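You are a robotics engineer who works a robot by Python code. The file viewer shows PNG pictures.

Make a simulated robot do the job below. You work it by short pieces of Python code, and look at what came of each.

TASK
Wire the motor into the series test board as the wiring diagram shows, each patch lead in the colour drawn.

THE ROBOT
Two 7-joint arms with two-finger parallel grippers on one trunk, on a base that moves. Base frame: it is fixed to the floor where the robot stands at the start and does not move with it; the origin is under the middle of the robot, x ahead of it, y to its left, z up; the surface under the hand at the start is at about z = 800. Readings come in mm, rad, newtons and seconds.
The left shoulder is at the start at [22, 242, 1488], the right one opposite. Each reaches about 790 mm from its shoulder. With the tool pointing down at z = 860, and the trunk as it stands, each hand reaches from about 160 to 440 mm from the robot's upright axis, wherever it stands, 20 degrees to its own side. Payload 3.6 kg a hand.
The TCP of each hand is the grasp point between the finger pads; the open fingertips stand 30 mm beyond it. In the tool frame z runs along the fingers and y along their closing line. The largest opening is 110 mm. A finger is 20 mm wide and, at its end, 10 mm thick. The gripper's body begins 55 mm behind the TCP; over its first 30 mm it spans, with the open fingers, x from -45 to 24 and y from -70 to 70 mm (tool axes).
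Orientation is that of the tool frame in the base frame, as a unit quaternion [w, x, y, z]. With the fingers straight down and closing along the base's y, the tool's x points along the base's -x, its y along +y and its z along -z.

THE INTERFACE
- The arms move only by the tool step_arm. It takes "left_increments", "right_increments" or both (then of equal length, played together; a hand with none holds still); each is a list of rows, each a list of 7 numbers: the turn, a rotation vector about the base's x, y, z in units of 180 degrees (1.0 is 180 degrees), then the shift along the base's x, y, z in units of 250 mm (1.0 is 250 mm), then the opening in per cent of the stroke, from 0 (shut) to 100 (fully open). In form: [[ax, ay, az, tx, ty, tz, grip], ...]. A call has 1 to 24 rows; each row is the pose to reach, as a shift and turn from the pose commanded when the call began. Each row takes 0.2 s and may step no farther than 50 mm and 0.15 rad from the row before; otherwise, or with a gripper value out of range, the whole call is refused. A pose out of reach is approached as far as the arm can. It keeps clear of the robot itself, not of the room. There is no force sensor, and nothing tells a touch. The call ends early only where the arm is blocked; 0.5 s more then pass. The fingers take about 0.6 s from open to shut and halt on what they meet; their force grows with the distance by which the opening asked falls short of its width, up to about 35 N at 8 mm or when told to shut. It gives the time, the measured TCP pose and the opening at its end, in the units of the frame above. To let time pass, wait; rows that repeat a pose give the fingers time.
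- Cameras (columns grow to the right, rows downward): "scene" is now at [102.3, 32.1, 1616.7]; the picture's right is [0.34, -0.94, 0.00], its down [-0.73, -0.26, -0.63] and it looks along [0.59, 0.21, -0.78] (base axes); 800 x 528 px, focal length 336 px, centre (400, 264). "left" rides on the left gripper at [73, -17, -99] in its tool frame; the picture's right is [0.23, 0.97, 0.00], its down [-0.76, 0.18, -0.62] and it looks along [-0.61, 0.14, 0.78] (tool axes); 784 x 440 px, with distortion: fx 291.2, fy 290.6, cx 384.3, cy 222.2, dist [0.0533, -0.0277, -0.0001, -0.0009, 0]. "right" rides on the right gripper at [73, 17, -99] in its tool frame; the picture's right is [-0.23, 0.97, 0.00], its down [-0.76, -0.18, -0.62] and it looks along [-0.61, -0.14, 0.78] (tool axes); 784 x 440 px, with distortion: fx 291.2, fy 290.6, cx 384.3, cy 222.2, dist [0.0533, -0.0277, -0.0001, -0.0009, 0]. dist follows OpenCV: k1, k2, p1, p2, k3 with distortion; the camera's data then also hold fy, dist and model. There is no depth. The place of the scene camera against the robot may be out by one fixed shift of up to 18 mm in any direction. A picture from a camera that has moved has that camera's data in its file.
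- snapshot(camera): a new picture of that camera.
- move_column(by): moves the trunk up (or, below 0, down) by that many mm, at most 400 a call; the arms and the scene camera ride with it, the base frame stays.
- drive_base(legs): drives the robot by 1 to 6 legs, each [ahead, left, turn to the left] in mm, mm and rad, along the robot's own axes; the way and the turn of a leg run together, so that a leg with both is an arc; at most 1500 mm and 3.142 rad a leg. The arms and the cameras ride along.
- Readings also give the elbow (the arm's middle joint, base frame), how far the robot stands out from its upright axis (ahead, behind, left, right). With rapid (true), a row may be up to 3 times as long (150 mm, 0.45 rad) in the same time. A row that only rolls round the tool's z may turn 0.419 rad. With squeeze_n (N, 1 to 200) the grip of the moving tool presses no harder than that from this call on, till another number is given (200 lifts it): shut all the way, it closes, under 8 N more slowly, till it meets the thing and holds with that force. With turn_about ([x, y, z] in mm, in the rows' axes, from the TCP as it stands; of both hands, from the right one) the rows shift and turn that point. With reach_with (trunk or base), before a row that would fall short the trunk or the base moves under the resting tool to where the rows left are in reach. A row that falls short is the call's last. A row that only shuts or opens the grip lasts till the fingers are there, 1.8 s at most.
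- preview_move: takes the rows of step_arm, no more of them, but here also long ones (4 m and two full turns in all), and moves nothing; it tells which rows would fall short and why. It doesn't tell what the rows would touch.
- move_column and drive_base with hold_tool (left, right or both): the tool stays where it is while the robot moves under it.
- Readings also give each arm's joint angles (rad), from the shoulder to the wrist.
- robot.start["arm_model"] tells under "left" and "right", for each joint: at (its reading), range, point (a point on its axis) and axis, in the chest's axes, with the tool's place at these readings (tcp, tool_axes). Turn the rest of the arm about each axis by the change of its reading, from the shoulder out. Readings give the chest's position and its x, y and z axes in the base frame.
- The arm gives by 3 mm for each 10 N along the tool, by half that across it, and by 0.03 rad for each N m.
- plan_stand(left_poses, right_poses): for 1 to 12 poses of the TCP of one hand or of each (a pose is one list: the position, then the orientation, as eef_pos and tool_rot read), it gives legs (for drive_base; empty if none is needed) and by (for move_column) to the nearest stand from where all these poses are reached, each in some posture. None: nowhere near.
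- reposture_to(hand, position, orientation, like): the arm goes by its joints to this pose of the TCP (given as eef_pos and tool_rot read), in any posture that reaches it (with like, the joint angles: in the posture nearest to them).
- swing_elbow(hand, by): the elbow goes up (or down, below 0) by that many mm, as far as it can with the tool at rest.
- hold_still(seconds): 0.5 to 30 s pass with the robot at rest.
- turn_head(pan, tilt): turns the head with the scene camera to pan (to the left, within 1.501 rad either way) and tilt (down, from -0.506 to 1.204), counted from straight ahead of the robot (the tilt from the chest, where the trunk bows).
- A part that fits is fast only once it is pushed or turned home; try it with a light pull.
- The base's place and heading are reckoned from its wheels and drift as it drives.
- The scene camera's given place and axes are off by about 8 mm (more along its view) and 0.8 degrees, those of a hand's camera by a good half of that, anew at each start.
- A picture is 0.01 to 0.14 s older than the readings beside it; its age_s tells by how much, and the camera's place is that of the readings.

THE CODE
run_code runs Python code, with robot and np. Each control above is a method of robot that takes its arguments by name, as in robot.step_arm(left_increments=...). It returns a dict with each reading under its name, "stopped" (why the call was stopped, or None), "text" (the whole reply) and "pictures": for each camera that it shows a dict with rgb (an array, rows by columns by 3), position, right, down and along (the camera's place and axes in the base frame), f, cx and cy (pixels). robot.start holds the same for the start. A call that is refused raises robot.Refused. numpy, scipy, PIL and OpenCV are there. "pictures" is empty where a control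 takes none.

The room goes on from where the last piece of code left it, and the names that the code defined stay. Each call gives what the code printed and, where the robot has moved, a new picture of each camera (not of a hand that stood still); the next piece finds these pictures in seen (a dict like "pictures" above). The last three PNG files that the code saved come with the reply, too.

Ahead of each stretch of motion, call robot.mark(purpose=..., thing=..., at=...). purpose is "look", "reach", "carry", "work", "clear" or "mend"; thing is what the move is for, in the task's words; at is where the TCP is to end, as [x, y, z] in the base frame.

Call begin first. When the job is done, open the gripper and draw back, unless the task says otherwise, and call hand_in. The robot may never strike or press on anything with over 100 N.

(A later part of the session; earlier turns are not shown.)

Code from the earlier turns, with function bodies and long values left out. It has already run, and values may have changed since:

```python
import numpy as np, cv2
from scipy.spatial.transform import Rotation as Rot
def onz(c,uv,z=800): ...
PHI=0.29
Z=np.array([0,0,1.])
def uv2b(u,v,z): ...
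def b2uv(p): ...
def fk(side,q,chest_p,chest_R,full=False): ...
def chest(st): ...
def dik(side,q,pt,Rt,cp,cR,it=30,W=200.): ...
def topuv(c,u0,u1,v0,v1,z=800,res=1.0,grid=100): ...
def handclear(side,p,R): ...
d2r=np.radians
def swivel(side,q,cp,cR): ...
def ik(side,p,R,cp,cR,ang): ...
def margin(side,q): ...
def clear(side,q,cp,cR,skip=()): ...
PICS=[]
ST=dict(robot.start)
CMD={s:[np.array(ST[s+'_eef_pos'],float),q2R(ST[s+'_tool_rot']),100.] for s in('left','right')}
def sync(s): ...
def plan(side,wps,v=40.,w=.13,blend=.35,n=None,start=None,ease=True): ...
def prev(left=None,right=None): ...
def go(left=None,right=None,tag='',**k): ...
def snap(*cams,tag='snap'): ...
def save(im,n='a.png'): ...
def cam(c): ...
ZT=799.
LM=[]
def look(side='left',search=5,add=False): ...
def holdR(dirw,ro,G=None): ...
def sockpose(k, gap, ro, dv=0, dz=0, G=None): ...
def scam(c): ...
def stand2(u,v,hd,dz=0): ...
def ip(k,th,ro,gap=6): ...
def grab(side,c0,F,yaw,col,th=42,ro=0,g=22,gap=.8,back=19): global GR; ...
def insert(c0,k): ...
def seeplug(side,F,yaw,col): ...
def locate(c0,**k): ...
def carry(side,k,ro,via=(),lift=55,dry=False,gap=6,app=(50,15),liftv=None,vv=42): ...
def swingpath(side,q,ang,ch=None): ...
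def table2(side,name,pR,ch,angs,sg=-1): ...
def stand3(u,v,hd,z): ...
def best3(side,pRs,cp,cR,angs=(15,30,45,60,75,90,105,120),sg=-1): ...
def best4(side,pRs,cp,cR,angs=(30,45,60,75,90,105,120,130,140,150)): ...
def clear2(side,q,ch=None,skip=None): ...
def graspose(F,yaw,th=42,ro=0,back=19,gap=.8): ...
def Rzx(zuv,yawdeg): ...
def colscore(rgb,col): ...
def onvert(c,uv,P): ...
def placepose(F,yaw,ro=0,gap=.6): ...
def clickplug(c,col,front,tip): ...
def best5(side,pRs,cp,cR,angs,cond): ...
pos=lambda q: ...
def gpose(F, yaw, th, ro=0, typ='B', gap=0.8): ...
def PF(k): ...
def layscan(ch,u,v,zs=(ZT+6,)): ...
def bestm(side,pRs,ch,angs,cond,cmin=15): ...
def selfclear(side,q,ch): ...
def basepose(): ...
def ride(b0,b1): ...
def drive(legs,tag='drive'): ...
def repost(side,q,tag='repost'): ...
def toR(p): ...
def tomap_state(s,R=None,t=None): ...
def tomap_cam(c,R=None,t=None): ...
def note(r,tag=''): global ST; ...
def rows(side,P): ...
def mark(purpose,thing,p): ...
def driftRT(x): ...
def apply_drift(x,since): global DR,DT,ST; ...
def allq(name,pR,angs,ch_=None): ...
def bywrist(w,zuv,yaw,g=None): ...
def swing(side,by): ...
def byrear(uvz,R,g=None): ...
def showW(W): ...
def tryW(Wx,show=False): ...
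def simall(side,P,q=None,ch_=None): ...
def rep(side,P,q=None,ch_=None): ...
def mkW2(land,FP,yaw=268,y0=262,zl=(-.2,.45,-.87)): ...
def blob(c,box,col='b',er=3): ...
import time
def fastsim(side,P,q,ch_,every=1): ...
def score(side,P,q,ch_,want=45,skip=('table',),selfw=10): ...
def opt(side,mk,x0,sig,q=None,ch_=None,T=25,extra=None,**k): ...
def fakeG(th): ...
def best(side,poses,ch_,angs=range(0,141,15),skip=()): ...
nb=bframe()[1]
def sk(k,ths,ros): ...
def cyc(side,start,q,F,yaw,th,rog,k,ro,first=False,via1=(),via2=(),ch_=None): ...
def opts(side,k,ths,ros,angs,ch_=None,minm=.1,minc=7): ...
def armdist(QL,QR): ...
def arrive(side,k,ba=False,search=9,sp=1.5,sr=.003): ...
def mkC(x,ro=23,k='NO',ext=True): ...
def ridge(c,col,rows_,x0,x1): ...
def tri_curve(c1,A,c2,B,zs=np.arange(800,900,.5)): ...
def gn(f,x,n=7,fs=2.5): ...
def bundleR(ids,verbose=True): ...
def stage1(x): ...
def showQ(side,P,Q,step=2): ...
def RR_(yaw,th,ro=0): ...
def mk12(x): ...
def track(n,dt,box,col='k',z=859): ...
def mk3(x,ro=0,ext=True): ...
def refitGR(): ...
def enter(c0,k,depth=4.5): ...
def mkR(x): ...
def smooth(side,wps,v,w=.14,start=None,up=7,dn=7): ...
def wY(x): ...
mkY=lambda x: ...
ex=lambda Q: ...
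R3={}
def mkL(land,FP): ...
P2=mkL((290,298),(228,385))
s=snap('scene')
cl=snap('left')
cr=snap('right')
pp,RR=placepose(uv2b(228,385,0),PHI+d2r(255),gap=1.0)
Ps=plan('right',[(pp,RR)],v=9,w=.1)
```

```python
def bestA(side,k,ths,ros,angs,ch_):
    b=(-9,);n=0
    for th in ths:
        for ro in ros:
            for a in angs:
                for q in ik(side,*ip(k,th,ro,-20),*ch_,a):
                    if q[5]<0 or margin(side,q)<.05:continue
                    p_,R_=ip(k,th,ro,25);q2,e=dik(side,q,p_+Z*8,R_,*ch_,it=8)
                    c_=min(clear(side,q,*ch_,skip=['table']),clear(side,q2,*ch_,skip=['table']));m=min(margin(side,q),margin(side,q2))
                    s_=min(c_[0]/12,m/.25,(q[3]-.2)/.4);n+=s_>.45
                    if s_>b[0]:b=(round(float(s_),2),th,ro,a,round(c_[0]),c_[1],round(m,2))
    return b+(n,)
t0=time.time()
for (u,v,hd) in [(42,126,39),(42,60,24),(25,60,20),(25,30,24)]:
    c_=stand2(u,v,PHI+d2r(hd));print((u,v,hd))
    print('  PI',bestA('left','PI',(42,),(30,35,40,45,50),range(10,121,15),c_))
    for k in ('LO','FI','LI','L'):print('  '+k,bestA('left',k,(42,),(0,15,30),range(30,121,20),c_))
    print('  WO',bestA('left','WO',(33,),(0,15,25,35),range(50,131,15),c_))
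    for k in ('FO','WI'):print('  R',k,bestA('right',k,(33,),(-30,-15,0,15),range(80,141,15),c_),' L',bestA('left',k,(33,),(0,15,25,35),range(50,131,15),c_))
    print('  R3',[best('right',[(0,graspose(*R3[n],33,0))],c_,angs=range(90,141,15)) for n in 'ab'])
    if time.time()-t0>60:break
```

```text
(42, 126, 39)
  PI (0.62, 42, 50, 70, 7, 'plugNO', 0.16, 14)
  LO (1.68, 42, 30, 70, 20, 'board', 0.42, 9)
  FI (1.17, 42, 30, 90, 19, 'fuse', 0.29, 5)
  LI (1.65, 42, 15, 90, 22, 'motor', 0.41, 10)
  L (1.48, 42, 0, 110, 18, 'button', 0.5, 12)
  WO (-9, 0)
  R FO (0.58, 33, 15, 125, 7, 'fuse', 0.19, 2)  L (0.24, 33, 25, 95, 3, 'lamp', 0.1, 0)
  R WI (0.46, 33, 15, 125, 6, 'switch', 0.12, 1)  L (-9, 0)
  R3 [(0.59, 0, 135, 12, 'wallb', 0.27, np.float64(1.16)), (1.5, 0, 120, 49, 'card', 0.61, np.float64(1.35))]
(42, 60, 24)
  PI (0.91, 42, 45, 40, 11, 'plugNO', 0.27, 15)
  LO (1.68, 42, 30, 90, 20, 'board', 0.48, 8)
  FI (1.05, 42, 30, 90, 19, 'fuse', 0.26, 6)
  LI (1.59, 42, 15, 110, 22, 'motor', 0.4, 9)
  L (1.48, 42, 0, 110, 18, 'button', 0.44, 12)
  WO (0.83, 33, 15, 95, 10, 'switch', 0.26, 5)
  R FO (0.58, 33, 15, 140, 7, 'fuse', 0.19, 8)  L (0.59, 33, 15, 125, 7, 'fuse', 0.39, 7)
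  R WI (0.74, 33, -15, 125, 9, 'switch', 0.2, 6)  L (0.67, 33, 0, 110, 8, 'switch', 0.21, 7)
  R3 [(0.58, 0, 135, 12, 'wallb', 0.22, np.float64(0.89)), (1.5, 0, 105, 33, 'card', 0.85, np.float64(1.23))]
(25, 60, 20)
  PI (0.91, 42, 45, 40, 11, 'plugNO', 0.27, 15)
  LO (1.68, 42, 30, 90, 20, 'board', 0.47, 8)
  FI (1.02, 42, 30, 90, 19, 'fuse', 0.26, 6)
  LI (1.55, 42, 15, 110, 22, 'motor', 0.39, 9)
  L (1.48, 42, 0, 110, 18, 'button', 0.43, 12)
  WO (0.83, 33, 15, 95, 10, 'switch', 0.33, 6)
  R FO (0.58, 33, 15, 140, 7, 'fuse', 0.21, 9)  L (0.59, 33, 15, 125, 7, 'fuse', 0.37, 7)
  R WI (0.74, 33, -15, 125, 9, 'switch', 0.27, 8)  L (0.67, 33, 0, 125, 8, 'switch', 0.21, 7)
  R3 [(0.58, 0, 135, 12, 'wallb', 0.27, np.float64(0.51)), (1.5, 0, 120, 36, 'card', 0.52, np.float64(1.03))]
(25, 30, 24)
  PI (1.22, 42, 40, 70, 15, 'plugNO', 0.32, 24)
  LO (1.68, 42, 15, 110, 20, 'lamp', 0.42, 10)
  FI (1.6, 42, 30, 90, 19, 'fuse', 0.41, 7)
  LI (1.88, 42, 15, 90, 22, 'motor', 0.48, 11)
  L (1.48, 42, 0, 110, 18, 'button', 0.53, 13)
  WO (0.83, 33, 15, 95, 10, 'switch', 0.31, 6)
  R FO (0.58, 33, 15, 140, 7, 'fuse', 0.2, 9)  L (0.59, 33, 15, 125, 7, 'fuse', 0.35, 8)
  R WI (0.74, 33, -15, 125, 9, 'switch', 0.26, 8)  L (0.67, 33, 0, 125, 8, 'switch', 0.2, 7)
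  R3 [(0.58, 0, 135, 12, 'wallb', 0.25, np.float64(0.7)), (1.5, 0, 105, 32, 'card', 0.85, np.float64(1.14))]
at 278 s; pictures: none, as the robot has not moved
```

```python
Fya,yya,_=clickplug(cam(snap('right')),'y',(222,167),(183,144))
picks={'Y2b':(uv2b(228,385,ZT+6),-112,42),'Y2a':(Fya,np.degrees(yya-PHI),42),'R1a':(uv2b(482,263,ZT+6),-80,42),'R1b':(uv2b(441,250,ZT+6),-55,42),'R2a':(uv2b(367,235,ZT+6),-105,33),'R2b':(uv2b(324,248,ZT+6),-115,33)}
for (u,v,hd) in [(35,45,24),(30,35,24)]:
    c_=stand2(u,v,PHI+d2r(hd));print((u,v,hd))
    for k,(F_,y_,th) in picks.items():
        o=[]
        for a in range(30,121,15):
            for q in ik('left',*graspose(F_,PHI+d2r(y_),th,0),*c_,a):
                if q[5]>0 and margin('left',q)>.12 and clear('left',q,*c_,skip=['table'])[0]>15:o.append('%d(m%.2f q4 %.1f)'%(a,margin('left',q),q[3]))
        print('  ',k,' '.join(o))
print(b2uv(np.r_[basepose()[:2],0]),np.degrees(basepose()[2]-PHI),stand2(42,126,PHI+d2r(39.25))[0],chest(ST)[0])
```

```text
plug [289.72 353.59 805.85] yaw -91.5 (63, 81, 0.43)
(35, 45, 24)
   Y2b 60(m0.33 q4 1.6) 75(m0.49 q4 1.6) 90(m0.57 q4 1.6) 105(m0.59 q4 1.6) 120(m0.39 q4 1.6)
   Y2a 45(m0.38 q4 1.6) 60(m0.69 q4 1.6) 75(m0.89 q4 1.6) 90(m0.89 q4 1.6) 105(m0.76 q4 1.6) 120(m0.37 q4 1.6)
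   R1a 30(m0.36 q4 1.1) 45(m0.65 q4 1.1) 60(m0.73 q4 1.1) 75(m0.77 q4 1.1) 90(m0.78 q4 1.1) 105(m0.64 q4 1.1) 120(m0.38 q4 1.1)
   R1b 30(m0.27 q4 1.6) 45(m0.47 q4 1.6) 60(m0.65 q4 1.6) 75(m0.83 q4 1.6) 90(m0.87 q4 1.6) 105(m0.56 q4 1.6) 120(m0.28 q4 1.6)
   R2a 45(m0.33 q4 1.5) 60(m0.63 q4 1.5) 75(m0.89 q4 1.5) 90(m0.85 q4 1.5) 105(m0.57 q4 1.5) 120(m0.31 q4 1.5)
   R2b 45(m0.24 q4 1.6) 60(m0.56 q4 1.6) 75(m0.84 q4 1.6) 90(m0.86 q4 1.6) 105(m0.56 q4 1.6) 120(m0.30 q4 1.6)
(30, 35, 24)
   Y2b 60(m0.29 q4 1.5) 75(m0.45 q4 1.5) 90(m0.53 q4 1.5) 105(m0.55 q4 1.5) 120(m0.40 q4 1.5)
   Y2a 45(m0.37 q4 1.6) 60(m0.69 q4 1.6) 75(m0.93 q4 1.6) 90(m0.93 q4 1.6) 105(m0.78 q4 1.6) 120(m0.38 q4 1.6)
   R1a 30(m0.36 q4 1.0) 45(m0.65 q4 1.0) 60(m0.72 q4 1.0) 75(m0.76 q4 1.0) 90(m0.77 q4 1.0) 105(m0.65 q4 1.0) 120(m0.38 q4 1.0)
   R1b 30(m0.28 q4 1.6) 45(m0.49 q4 1.6) 60(m0.68 q4 1.6) 75(m0.87 q4 1.6) 90(m0.89 q4 1.6) 105(m0.57 q4 1.6) 120(m0.29 q4 1.6)
   R2a 45(m0.33 q4 1.5) 60(m0.63 q4 1.5) 75(m0.90 q4 1.5) 90(m0.87 q4 1.5) 105(m0.58 q4 1.5) 120(m0.32 q4 1.5)
   R2b 45(m0.23 q4 1.6) 60(m0.55 q4 1.6) 75(m0.84 q4 1.6) 90(m0.87 q4 1.6) 105(m0.57 q4 1.6) 120(m0.31 q4 1.6)
[ 41.62 126.17   0.  ] 39.24760896646139 [  26.56  167.49 1233.  ] [  26.42  165.29 1234.1 ]
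at 278 s; pictures: none, as the robot has not moved
```

```python
NS=(32,38,24.)
b0=basepose();b1=np.r_[uv2b(NS[0],NS[1],0)[:2],PHI+d2r(NS[2])];phi=b1[2]-b0[2];hm=b0[2]+phi/2;dw=b1[:2]-b0[:2];k_=np.sinc(phi/2/np.pi)
LEG=[(dw@[np.cos(hm),np.sin(hm)])/k_,(dw@[-np.sin(hm),np.cos(hm)])/k_,phi];print(LEG)
def ridech(t):
    Rz=Rot.from_rotvec([0,0,phi*t]).as_matrix();cp,cR=chest(ST);return Rz@(cp-[*b0[:2],0])+[*(b0[:2]+dw*t),0],Rz@cR
ch=chest(ST);chN=ridech(1)
p,R,g=CMD['right'];pg3,Rg3=graspose(*R3['b'],33,0)
def mkOut(x): return plan('right',[(p-R[:,2]*45,R,22),(uv2b(*x[0:3]),RR_(*x[3:6]),22)],v=[25,44],w=.14,start=[p,R,22])
def mkIn(x,q):
    p_,R_=fk('right',q,*chN);return plan('right',[(uv2b(*x[6:9]),RR_(*x[9:12]),22),(pg3+uv2b(-10,-15,110),Rg3,22),(pg3+Z*32,Rg3,22)],v=[44,44,25],w=.14,start=[p_,R_,22])
q_now=np.array(ST['right_joint angles'])
def f(x):
    s1,Q=score('right',mkOut(x),q_now,ch,want=45);q=Q[-1][0]
    s2=sum(max(0,60-clear('right',q,*ridech(t))[0])**2/50 for t in(.25,.5,.75,1))
    s3,Q=score('right',mkIn(x,q),q,chN,want=40);return s1+s2+s3+max(0,118-swivel('right',Q[-1][0],*chN))/4
def opt2(f,x0,sig,T=40):
    rng=np.random.default_rng(1);t0=time.time();x=np.array(x0,float);sig=np.array(sig,float);b=f(x);b0_=b;n=0;st=1.
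    while time.time()-t0<T:
        y=x+sig*st*rng.normal(size=len(x))*(rng.random(len(x))<.45);s_=f(y);n+=1
        if s_<b:x,b=y,s_;st=min(st*1.3,1.5)
        else:st=max(st*.97,.25)
    print('opt',n,'evals %.1f -> %.1f'%(b0_,b),x.round(1).tolist());return x
xO=opt2(f,[400,380,1160,170,30,-40, 540,0,1120,125,35,0],[25,25,20,15,12,15]*2,T=50)
PO_=mkOut(xO);QO=rep('right',PO_);showQ('right',PO_,QO,3);print([clear('right',QO[-1],*ridech(t)) for t in(0,.25,.5,.75,1)],[clear('left',np.array(ST['left_joint angles']),*ridech(t)) for t in(0,.5,1)])
PI_=mkIn(xO,QO[-1]);QI=rep('right',PI_,QO[-1],chN)
```

```text
[np.float64(-54.57891133239779), np.float64(-70.2411540535075), np.float64(-0.26612097952136093)]
opt 365 evals 134.1 -> 53.4 [448.9, 299.9, 1127.0, 228.5, -29.6, -52.4, 678.0, -17.4, 1224.1, 104.6, -5.5, -69.0]
11 rows; env (42.4, 'card', 'fore') 0 self 29 1 margin 0.14 err 0.0 q [ 2.48  0.58 -2.2   2.31 -2.04  1.17 -2.81] sw 126
0 [227. 383. 847.] [ 1.55 -0.12 -2.2   1.9  -2.72  1.27 -1.73] 108 (42.4, 'card', 'fore') 38
3 [271. 357. 928.] [ 1.81  0.02 -2.14  2.15 -2.6   1.32 -1.84] 115 (85.0, 'card', 'fore') 42
6 [ 354.  330. 1021.] [ 2.13  0.28 -2.13  2.32 -2.36  1.24 -2.18] 123 (65.1, 'card', 'hand') 66
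9 [ 436.  304. 1113.] [ 2.44  0.55 -2.19  2.33 -2.08  1.17 -2.71] 126 (79.4, 'card', 'hand') 94
10 [ 449.  300. 1127.] [ 2.48  0.58 -2.2   2.31 -2.04  1.17 -2.81] 126 (93.4, 'card', 'hand') 101
[(93.4, 'card', 'hand'), (77.4, 'card', 'hand'), (60.6, 'card', 'hand'), (61.8, 'card', 'hand'), (62.3, 'card', 'hand')] [(102.3, 'pump', 'wrist'), (131.1, 'pump', 'wrist'), (185.7, 'thandle', 'hand')]
24 rows; env (9.2, 'wallr', 'upper') 19 self 110 0 margin 0.18 err 0.0 q [ 1.61  0.97 -2.22  1.28 -0.95  1.1  -2.18] sw 124
at 278 s; pictures: none, as the robot has not moved
```

```python
NS=(32,52,25.)
b1=np.r_[uv2b(NS[0],NS[1],0)[:2],PHI+d2r(NS[2])];phi=b1[2]-b0[2];hm=b0[2]+phi/2;dw=b1[:2]-b0[:2];k_=np.sinc(phi/2/np.pi)
LEG=[(dw@[np.cos(hm),np.sin(hm)])/k_,(dw@[-np.sin(hm),np.cos(hm)])/k_,phi];chN=ridech(1)
def mkIn(x,q):
    p_,R_=fk('right',q,*chN);return plan('right',[(uv2b(*x[6:9]),RR_(*x[9:12]),22),(pg3+uv2b(x[12],x[13],110),RR_(121.3+x[14],33+x[15],x[16]),22),(pg3+Z*32,Rg3,22)],v=[44,44,25],w=.14,start=[p_,R_,22])
xO=opt2(f,list(xO)+[0,0,0,0,0],[25,25,20,15,12,15]*2+[10,10,8,8,8],T=55)
PO_=mkOut(xO);QO=rep('right',PO_);showQ('right',PO_,QO,3);print([clear('right',QO[-1],*ridech(t)) for t in(0,.25,.5,.75,1)])
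PI_=mkIn(xO,QO[-1]);QI=rep('right',PI_,QO[-1],chN)
for i in range(0,len(QI),2):print(i,b2uv(PI_[i][0]).round(),QI[i],round(swivel('right',QI[i],*chN)),clear('right',QI[i],*chN,skip=['table']))
print('  PI',bestA('left','PI',(42,),(30,35,40,45,50),range(10,121,15),chN),'WO',bestA('left','WO',(33,),(0,15,25,35),range(50,131,15),chN))
```

```text
opt 475 evals 43.3 -> 26.7 [474.2, 313.0, 1104.7, 224.0, -2.4, -9.3, 603.9, 2.2, 1160.4, 115.1, 15.1, -73.1, 5.4, 31.5, 5.1, -4.6, -22.2]
11 rows; env (42.4, 'card', 'fore') 0 self 29 1 margin 0.14 err 0.0 q [ 2.17  0.56 -1.99  1.87 -1.71  1.56 -2.65] sw 113
0 [227. 383. 847.] [ 1.55 -0.12 -2.2   1.9  -2.72  1.27 -1.73] 108 (42.4, 'card', 'fore') 38
3 [276. 360. 924.] [ 1.75  0.08 -2.08  2.1  -2.49  1.3  -1.82] 110 (74.2, 'card', 'fore') 52
6 [ 368.  338. 1008.] [ 1.96  0.37 -1.99  2.11 -2.06  1.31 -2.15] 112 (91.6, 'card', 'hand') 103
9 [ 460.  316. 1092.] [ 2.15  0.55 -1.98  1.92 -1.74  1.52 -2.58] 113 (78.7, 'lamp', 'hand') 158
10 [ 474.  313. 1105.] [ 2.17  0.56 -1.99  1.87 -1.71  1.56 -2.65] 113 (64.8, 'lamp', 'hand') 167
[(64.8, 'lamp', 'hand'), (68.1, 'lamp', 'hand'), (66.6, 'fuse', 'hand'), (67.8, 'fuse', 'hand'), (77.4, 'switch', 'hand')]
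14 rows; env (41.1, 'wallr', 'upper') 11 self 173 0 margin 0.26 err 0.0 q [ 1.5   1.06 -2.04  1.3  -1.1   1.16 -2.16] sw 118
0 [ 511.  111. 1112.] [ 2.18  0.63 -1.99  1.86 -1.69  1.57 -2.66] 112 (71.9, 'board', 'hand')
2 [ 560.   53. 1138.] [ 2.22  0.83 -2.01  1.76 -1.61  1.64 -2.72] 106 (58.8, 'board', 'hand')
4 [ 598.    4. 1136.] [ 2.2   0.97 -2.02  1.65 -1.56  1.66 -2.71] 102 (61.8, 'wallr', 'upper')
6 [ 607.  -22. 1068.] [ 2.05  1.04 -2.05  1.61 -1.5   1.55 -2.56] 104 (42.4, 'board', 'hand')
8 [609. -44. 985.] [ 1.85  1.07 -2.06  1.53 -1.39  1.39 -2.43] 108 (41.8, 'wallr', 'upper')
10 [609. -64. 920.] [ 1.67  1.07 -2.05  1.41 -1.25  1.27 -2.32] 112 (41.9, 'wallr', 'upper')
12 [606. -83. 874.] [ 1.53  1.07 -2.04  1.32 -1.13  1.18 -2.19] 117 (41.1, 'wallr', 'upper')
  PI (1.06, 42, 40, 55, 15, 'plugNO', 0.27, 22) WO (0.83, 33, 15, 95, 10, 'switch', 0.23, 4)
at 278 s; pictures: none, as the robot has not moved
```

```python
prev(right=PO_);mark('clear','second yellow patch lead',PO_[-1][0]);go(right=[(p,R,22)],tag='open');r=go(right=PO_,tag='Rout')
s=snap('scene');save(topuv(scam(s),150,620,150,700,z=806,res=.7),'top.png');cl=snap('left')
print([clear('right',np.array(ST['right_joint angles']),*ridech(t)) for t in(0,.25,.5,.75,1)])
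```

```text
preview: every row is in reach
right t 278.5 uv [230.4 386.7 833.5] err [ 1.9 -0.7 -1.5] [ 0. -2. -3.] w 24.7 q [ 1.52 -0.12 -2.22  1.86 -2.73  1.25 -1.74] sw 107 (35.8, 'card', 'fore') chest [  26.53  165.19 1234.1 ]
right t 281.3 uv [ 475.3  308.9 1105.7] err [ 2.2 -3.6  1. ] [ 3.  2. -3.] w 24.7 q [ 2.17  0.58 -1.99  1.88 -1.71  1.56 -2.64] sw 113 (63.8, 'lamp', 'hand') chest [  26.13  164.68 1235.1 ]
[(63.8, 'lamp', 'hand'), (68.2, 'lamp', 'hand'), (66.2, 'fuse', 'hand'), (69.3, 'fuse', 'hand'), (77.5, 'switch', 'hand')]
at 281 s; pictures: scene, right, top.png
```

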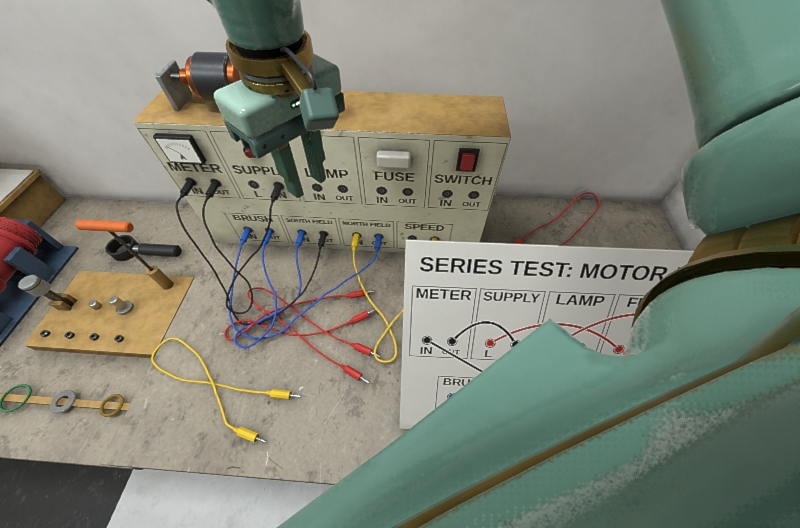

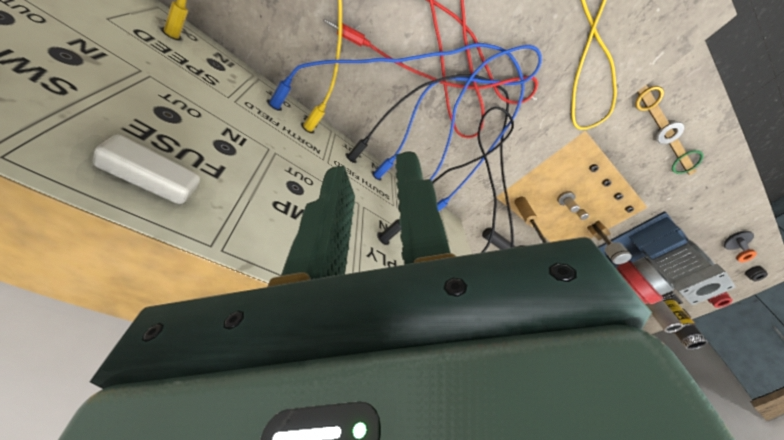

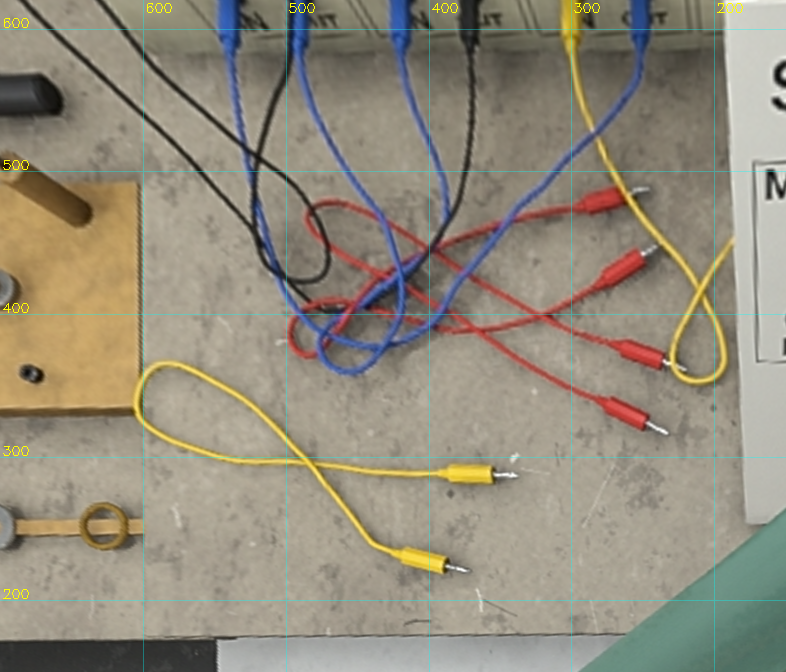

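```python
mark('reach','second yellow patch lead (step to the stand for SPEED and SWITCH)',graspose(uv2b(225,388,ZT+6),PHI+d2r(-105),42,0)[0])
SINCE=len(PICS);NLM=len(LM)
r=drive([LEG]);sync('left');sync('right');print(r['text'][:300] if r.get('stopped') else 'ok')
cl=look('left',search=14);cr=look('right',search=12);s=snap('scene')
for c0 in (cl,cr):
    c=cam(c0);print(c0['cam'],list(c0['sk']),len(c0['lm']),[b2uv(LM[j]['P']-onz(c,uv,ZT))[:2].round(1).tolist() for j,uv in c0['lm'].items()])
save(cl['rgb'],'l.png');save(cr['rgb'],'r.png')
```

```text
base [18.6  59.7   0.74] [34.89 51.89] hd 25.7
left t 282.9 uv [267.5 544.1 999.9] err [ 2.2 -0.6 -0.1] [ 0. -3. -6.] w 26.4 q [ 1.11  1.18 -1.15  1.46 -1.5   1.84 -2.1 ] sw 87 (171.3, 'pump', 'wrist') chest [  45.18   83.34 1235.2 ]
right t 282.9 uv [ 498.8  124.  1105.1] err [ 1.8 -7.7  0.4] [ 1.  0. -7.] w 24.7 q [ 2.17  0.57 -1.99  1.88 -1.71  1.56 -2.64] sw 113 (77.7, 'card', 'hand') chest [  45.18   83.34 1235.2 ]
ok
left [] 41 [[0.1, -0.2], [0.0, -0.1], [-0.0, -0.2], [-0.2, 0.0], [0.0, -0.2], [-0.1, -0.1], [0.1, -0.1], [0.1, -0.1], [-0.0, 0.1], [-0.1, 0.1], [0.2, 1.2], [0.1, 1.1], [0.4, 1.4], [0.4, 1.5], [-12.6, -2.3], [0.4, 1.5], [0.1, 1.1], [0.1, 1.0], [0.1, 0.8], [0.1, 1.1], [0.1, 1.1], [0.2, 0.8], [0.7, 0.3], [0.6, 0.2], [0.6, 0.3], [0.6, -0.1], [0.5, 0.1], [0.2, 0.9], [0.3, 0.9], [0.5, 0.8], [0.5, 0.9], [0.2, 0.5], [0.6, 0.8], [0.4, 0.9], [0.5, 0.9], [0.4, 0.8], [0.5, 1.1], [0.1, 0.5], [0.5, 1.0], [0.2, -0.2], [0.1, -0.2]]
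right ['LO', 'WO', 'PI'] 24 [[2.3, -0.9], [2.4, -0.6], [2.3, -0.8], [2.2, -1.2], [1.5, -0.4], [2.3, -0.8], [1.6, -0.7], [1.7, -0.5], [1.6, -0.6], [1.5, -0.4], [1.5, -0.4], [2.2, -0.9], [9.8, 7.8], [2.3, -0.5], [0.3, -1.0], [0.6, -1.0], [0.4, -1.1], [0.5, -1.5], [0.5, -1.1], [0.4, -1.1], [0.7, -0.9], [0.6, -1.1], [0.8, -1.4], [0.4, -1.0]]
at 283 s; pictures: scene, right, left, l.png, r.png
```

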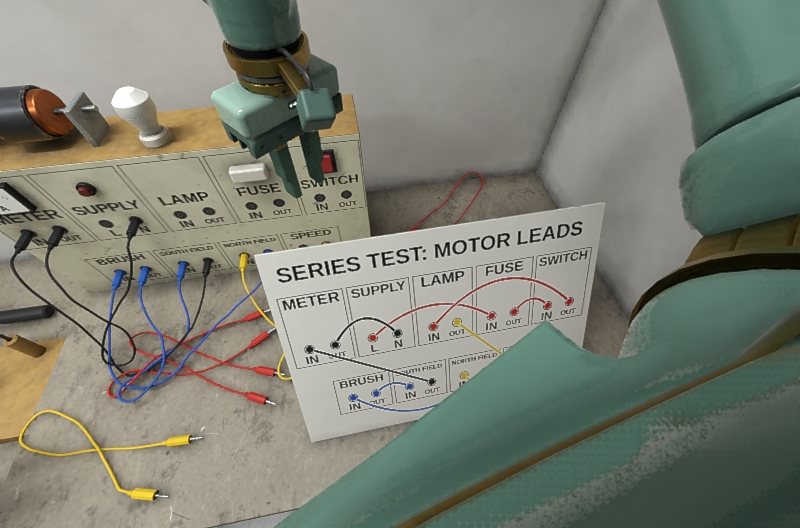

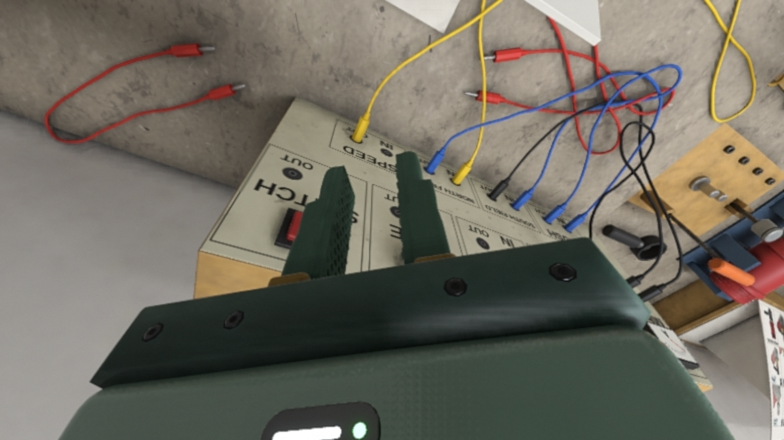

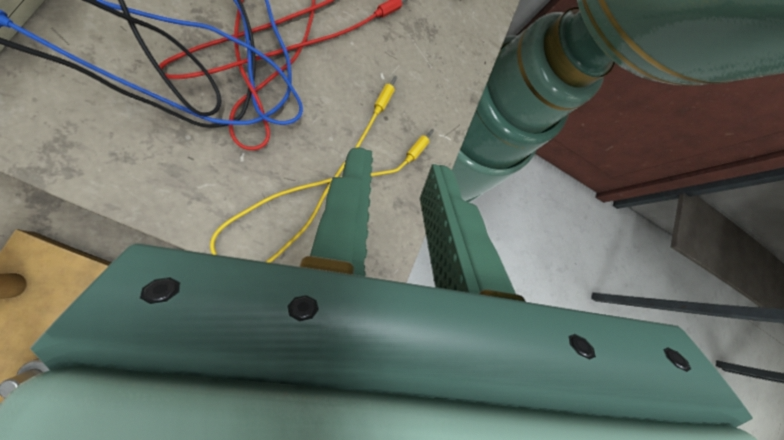

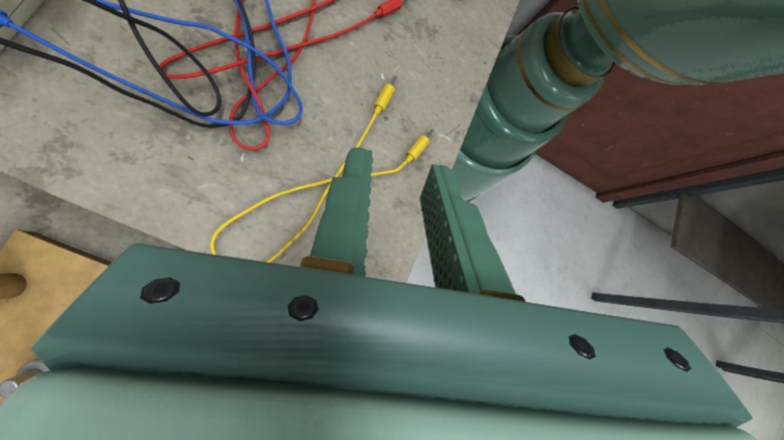

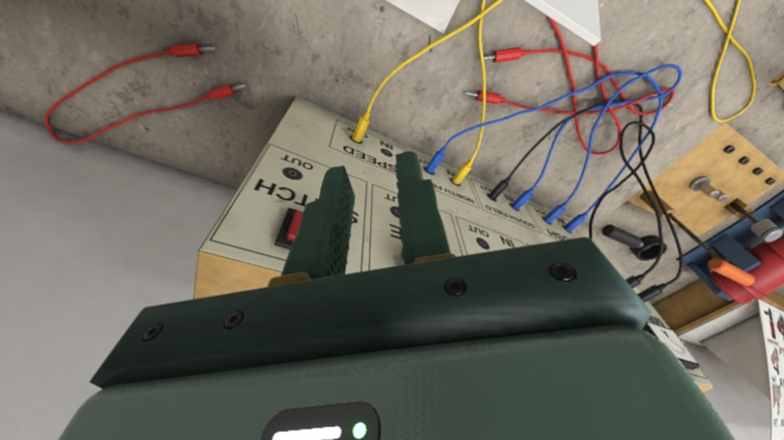

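```python
ch=chest(ST)
c=locate(cr);R3['b']=clickplug(c,'r',(200,49.5),(215,48))[:2];R3['a']=clickplug(c,'r',(232,91),(245,86))[:2]
c=locate(cl);Yb=clickplug(c,'y',(426,139),(433,130))[:2];Ya=clickplug(c,'y',(389,86),(394,76))[:2]
pg3,Rg3=graspose(*R3['b'],33,0);x=xO
PI_=plan('right',[(uv2b(*x[6:9]),RR_(*x[9:12]),22),(pg3+uv2b(x[12],x[13],110),RR_(121.3+x[14],33+x[15],x[16]),22),(pg3+Z*32,Rg3,22)],v=[44,44,25],w=.14);QI=rep('right',PI_)
pgL,RgL=graspose(*Yb,42,0)
PL=plan('left',[(pgL+Z*70+uv2b(5,25,0),RgL,24),(pgL+Z*24,RgL,24)],v=[42,25],w=.14,n=len(PI_));QL=rep('left',PL)
for ro in (38,42,46):
    st,q=cyc('left',PL[-1],QL[-1],*Yb,42,0,'PI',ro,True)
st,q=cyc('left',st,q,*Ya,42,0,'LO',22)
```

```text
pic 146 ['LO', 'WO', 'PI'] 23 shift [ 0.59  0.1  -0.  ] [-0.83 -1.76 -4.94] rms 0.59
plug [591.68 -65.46 805.85] yaw 120.2 (38, 40, 0.7)
plug [621.67 -25.84 805.85] yaw 131.6 (34, 36, 0.63)
pic 145 [] 40 shift [ 0.47 -0.13 -0.61] [ 1.31  0.27 -0.84] rms 0.36
plug [226.69 386.6  805.85] yaw -103.4 (36, 38, 0.34)
plug [290.4  354.15 805.85] yaw -91.5 (37, 38, 0.56)
15 rows; env (38.9, 'wallr', 'upper') 13 self 173 0 margin 0.26 err 0.0 q [ 1.5   1.08 -2.04  1.31 -1.09  1.15 -2.15] sw 118
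15 rows; env (174.8, 'pump', 'wrist') 0 self 205 14 margin 0.69 err 0.0 q [ 0.91  0.99 -1.31  1.66 -1.72  1.57 -2.27] sw 90
  pick 4 rows; env (169.3, 'jig', 'wrist') 3 self 202 1 margin 0.70 err 0.0 q [ 0.88  0.96 -1.32  1.59 -1.73  1.54 -2.31] sw 90
  PI 18 rows; env (16.4, 'plugNO', 'hand') 17 self 86 15 margin 0.14 err 0.0 q [ 0.76  0.07 -0.97  1.25 -2.55  0.79  0.36] sw 38
  pick 4 rows; env (169.3, 'jig', 'wrist') 3 self 202 1 margin 0.70 err 0.0 q [ 0.88  0.96 -1.32  1.59 -1.73  1.54 -2.31] sw 90
  PI 18 rows; env (13.2, 'plugNO', 'hand') 17 self 90 15 margin 0.25 err 0.0 q [ 0.77  0.08 -0.98  1.22 -2.41  0.73  0.34] sw 39
  pick 4 rows; env (169.3, 'jig', 'wrist') 3 self 202 1 margin 0.70 err 0.0 q [ 0.88  0.96 -1.32  1.59 -1.73  1.54 -2.31] sw 90
  PI 19 rows; env (10.1, 'plugNO', 'hand') 18 self 94 16 margin 0.38 err 0.0 q [ 0.78  0.1  -1.    1.2  -2.26  0.67  0.29] sw 41
  pick 17 rows; env (11.2, 'plugNO', 'hand') 0 self 107 0 margin 0.55 err 0.0 q [ 0.89  0.85 -1.3   1.56 -1.69  1.38 -2.02] sw 85
  LO 16 rows; env (24.6, 'lamp', 'hand') 15 self 171 15 margin 0.20 err 0.0 q [ 1.08  0.35 -1.05  1.53 -2.59  1.16  0.38] sw 57
at 283 s; pictures: none, as the robot has not moved
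```

```python
prev(left=PL,right=PI_);mark('reach','second yellow patch lead (left); third red patch lead (right)',pgL)
r=go(left=PL,right=PI_,tag='pre')
c0,F,yaw=seeplug('left',*Yb,'y')
```

```text
preview: every row is in reach
left t 287.0 uv [233.3 417.2 852. ] err [-0.6 -0.4 -1.6] [-3. -2.  5.] w 26.4 q [ 0.9   1.   -1.3   1.67 -1.72  1.57 -2.27] sw 90 (64.3, 'table', 'hand') chest [  45.86   84.75 1234.7 ]
right t 287.0 uv [604.1 -86.7 862.6] err [-1.7  1.7 -0.7] [-4.  0.  3.] w 24.7 q [ 1.51  1.08 -2.05  1.33 -1.09  1.14 -2.13] sw 118 (38.3, 'wallr', 'upper') chest [  45.86   84.75 1234.7 ]
pic 148 [] 11 shift [ 0.56  0.77 -0.85] [ 0.79 -0.23 -0.56] rms 0.66
plug [226.65 386.55 805.85] yaw -103.7 (68, 73, 0.28)
free fit: dz -3.9 pitch -4.4
at 287 s; pictures: scene, right, left, a.png
```

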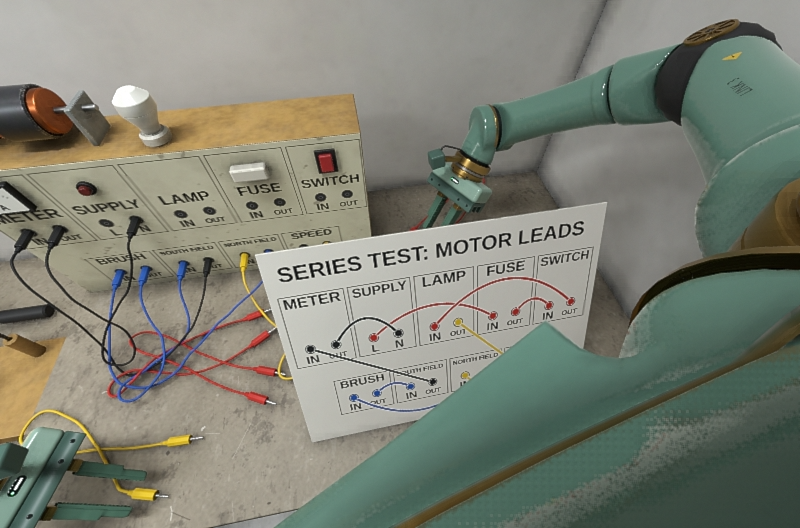

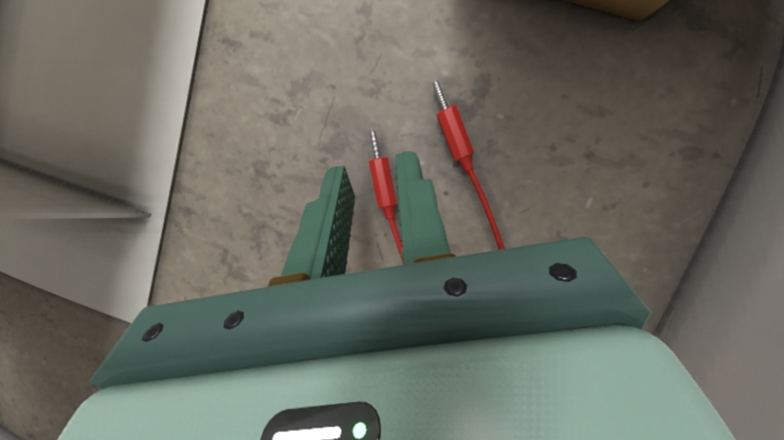

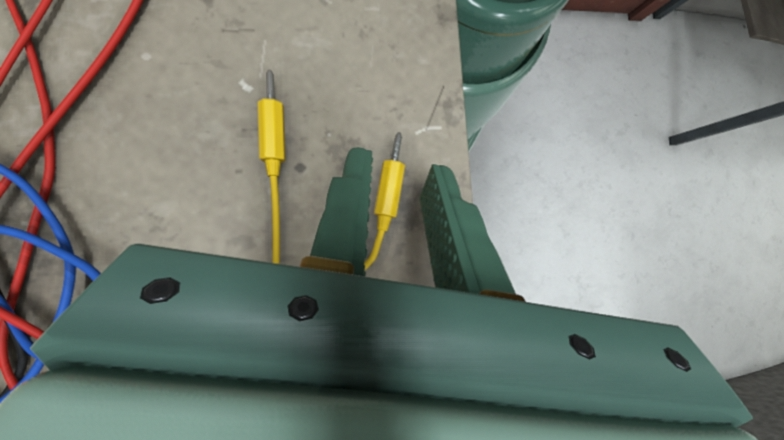

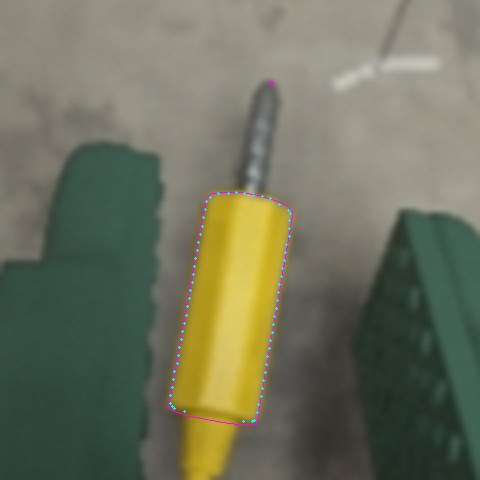

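```python
c1=grab('left',c0,F,yaw,'y',th=42)
p1,R1=sockpose('PI',7,41)
via=[(uv2b(420,285,935),Rot.from_rotvec(Z*d2r(-35)).as_matrix()@holdR(nb,35))]
carry('left','PI',41,via=via,lift=80,dry=True,app=(30,22),gap=7)
```

```text
left t 288.5 uv [230.3 416.9 831. ] err [-2.8 -1.1 -1.1] [-4.  0.  4.] w 10.9 q [ 0.88  0.97 -1.31  1.61 -1.73  1.54 -2.3 ] sw 90 (43.4, 'table', 'hand') chest [  45.76   84.75 1234.7 ]
pic 148 [] 15 shift [ 0.52  0.75 -0.8 ] [ 0.92 -0.26 -0.31]
pic 149 [] 8 shift [ 1.81  0.82 -0.17] [ 0.25 -0.09  0.8 ]
plug moved [-0.87 -0.02  0.  ] in tool [ 6.66  0.61 39.26] [0.74 0.02 0.67] (43, 0.22) corner over table 1.7
0 [233. 417. 847.] [ 0.9   0.99 -1.31  1.65 -1.73  1.57 -2.28] 90 (59.0, 'table', 'hand')
1 [233. 417. 874.] [ 0.94  1.02 -1.29  1.72 -1.73  1.6  -2.24] 89 (86.4, 'table', 'hand')
2 [235. 416. 899.] [ 0.97  1.05 -1.27  1.78 -1.72  1.64 -2.21] 88 (111.2, 'table', 'hand')
3 [246. 408. 913.] [ 0.98  1.03 -1.25  1.78 -1.69  1.64 -2.1 ] 86 (123.7, 'table', 'hand')
4 [264. 395. 916.] [ 0.96  0.99 -1.22  1.76 -1.66  1.61 -1.95] 84 (125.8, 'table', 'hand')
5 [283. 382. 918.] [ 0.95  0.95 -1.19  1.74 -1.64  1.56 -1.78] 81 (126.9, 'table', 'hand')
6 [302. 368. 921.] [ 0.94  0.9  -1.16  1.73 -1.63  1.51 -1.62] 79 (128.0, 'table', 'hand')
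7 [321. 355. 923.] [ 0.92  0.86 -1.14  1.72 -1.62  1.45 -1.44] 76 (129.1, 'table', 'hand')
8 [340. 341. 925.] [ 0.91  0.81 -1.11  1.71 -1.63  1.39 -1.26] 74 (130.3, 'table', 'hand')
9 [359. 328. 928.] [ 0.9   0.77 -1.1   1.7  -1.65  1.33 -1.08] 71 (127.7, 'plugN', 'hand')
10 [378. 314. 930.] [ 0.89  0.72 -1.08  1.7  -1.68  1.27 -0.88] 69 (111.2, 'plugN', 'hand')
11 [397. 301. 932.] [ 0.89  0.67 -1.07  1.69 -1.73  1.21 -0.68] 66 (96.5, 'plugN', 'hand')
12 [416. 286. 931.] [ 0.89  0.62 -1.07  1.68 -1.8   1.15 -0.48] 64 (82.8, 'plugN', 'hand')
13 [435. 268. 926.] [ 0.86  0.56 -1.06  1.69 -1.9   1.05 -0.26] 61 (75.8, 'plugN', 'hand')
14 [454. 249. 917.] [ 0.82  0.5  -1.06  1.68 -2.05  0.95 -0.03] 57 (66.6, 'card', 'hand')
15 [473. 230. 907.] [ 0.78  0.42 -1.06  1.66 -2.25  0.88  0.2 ] 53 (57.8, 'card', 'hand')
16 [491. 210. 898.] [ 0.73  0.32 -1.04  1.63 -2.48  0.86  0.42] 47 (48.1, 'card', 'hand')
17 [510. 197. 887.] [ 0.69  0.23 -1.01  1.56 -2.63  0.84  0.54] 41 (40.7, 'card', 'wrist')
18 [527. 196. 874.] [ 0.71  0.18 -1.02  1.44 -2.56  0.78  0.49] 41 (29.8, 'plugNO', 'hand')
19 [535. 196. 868.] [ 0.73  0.16 -1.02  1.38 -2.53  0.76  0.46] 41 (22.8, 'plugNO', 'hand')
sim left 20 rows; worst (22.8, 'plugNO', 'hand', 19) margin 0.23 err 0.0 q [ 0.73  0.16 -1.02  1.38 -2.53  0.76  0.46] swivel 41
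preview: every row is in reach
at 289 s; pictures: scene, left, a.png
```

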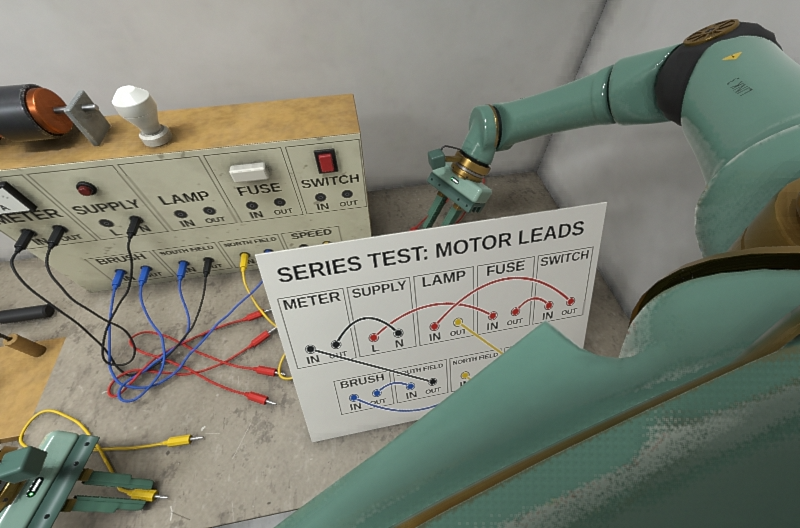

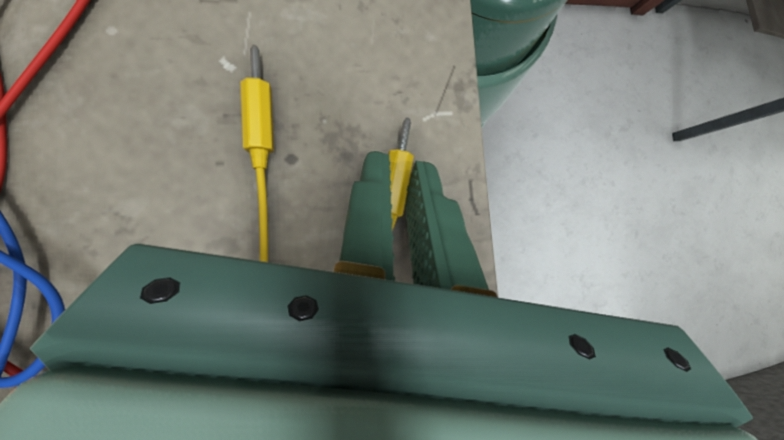

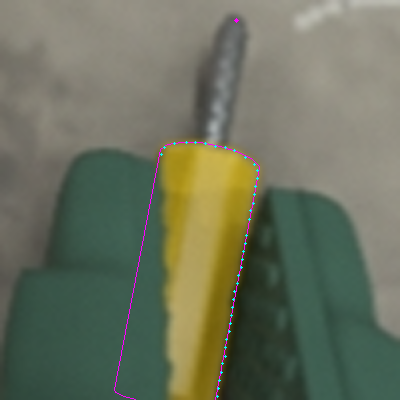

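```python
c0=carry('left','PI',41,via=via,lift=80,app=(30,22),gap=7)
s=snap('scene');save(topuv(scam(s),150,620,150,700,z=806,res=.7),'top.png')
```

```text
sim left 20 rows; worst (22.8, 'plugNO', 'hand', 19) margin 0.23 err 0.0 q [ 0.73  0.16 -1.02  1.38 -2.53  0.76  0.46] swivel 41
preview: every row is in reach
left t 293.0 uv [533.8 196.5 868.3] err [-0.9 -0.2 -0.2] [ 1. -2.  3.] w 10.8 q [ 0.73  0.17 -1.02  1.4  -2.54  0.75  0.48] sw 41 (23.7, 'plugNO', 'hand') chest [  45.86   84.75 1234.7 ]
pic 150 ['WO', 'PI'] 4 shift [1.39 0.37 0.05] [-0.86  0.21 -2.52] rms 0.56
tip: gap 6.00 dv 0.36 dz -0.43 | yaw 0.0 pitch 0.2 deg
in hand [-0.26  0.11 -0.01 -0.02  0.02] at grasp [ 0.04  0.2  -0.01 -0.04  0.02]
at 293 s; pictures: scene, left, a.png, top.png
```

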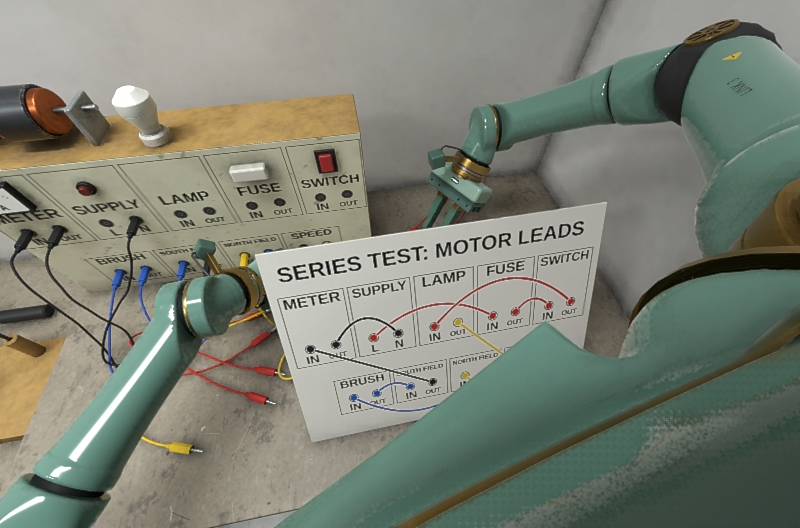

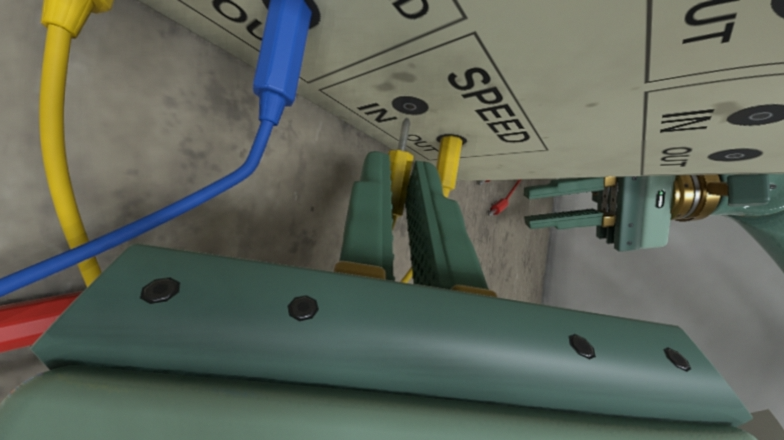

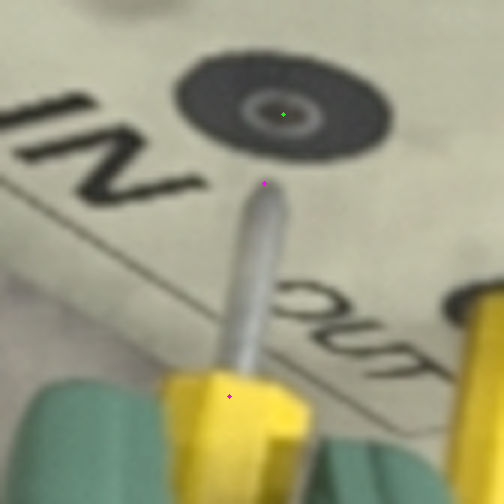

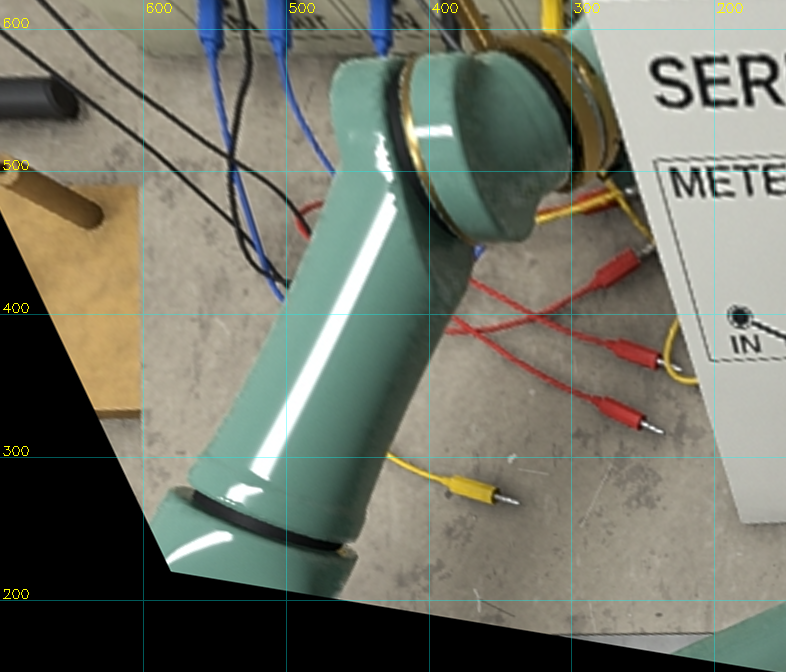

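```python
c1=insert(c0,'PI')
```

```text
left t 294.6 uv [544.3 196.6 868. ] err [-1.   0.1 -0.9] [ 2. -1.  6.] w 10.8 q [ 0.75  0.14 -1.02  1.34 -2.51  0.74  0.46] sw 41 (18.5, 'plugNO', 'hand') chest [  45.96   84.96 1234.7 ]
pic 152 [] 3 shift [0.45 0.01 0.54] [-0.41 -0.35 -2.44] rms 0.64
tip: gap -4.23 dv -0.10 dz -0.49 | yaw 0.2 pitch 0.1 deg
in hand [-0.27  0.18 -0.01  0.    0.02]
left t 295.9 uv [559.  195.8 868.5] err [-3.3 -1.7 -0.4] [ 2.  2. -0.] w 10.8 q [ 0.79  0.1  -1.03  1.25 -2.44  0.72  0.41] sw 42 (13.5, 'plugNO', 'hand') chest [  46.05   85.16 1233.9 ]
pic 153 [] 2 shift [0.02 0.65 0.15] [-0.15 -0.14 -1.84] rms 0.61
tip: gap -18.44 dv -0.12 dz -0.19 | yaw -0.1 pitch -0.1 deg
left t 296.4 uv [558.9 195.5 868.3] err [ 1.4 -0.5 -0.6] [ 4. -1.  4.] w 10.8 q [ 0.78  0.11 -1.02  1.27 -2.46  0.72  0.42] sw 42 (15.2, 'plugNO', 'hand') chest [  47.67   84.28 1233.9 ]
pic 154 [] 2 shift [0.75 0.44 0.32] [-0.33 -0.44 -0.96] rms 0.57
tip: gap -18.42 dv -0.13 dz -0.38 | yaw 0.2 pitch 0.2 deg
in hand [-0.15  0.03 -0.01 -0.02  0.02]
at 296 s; pictures: scene, left, e.png, a.png
```

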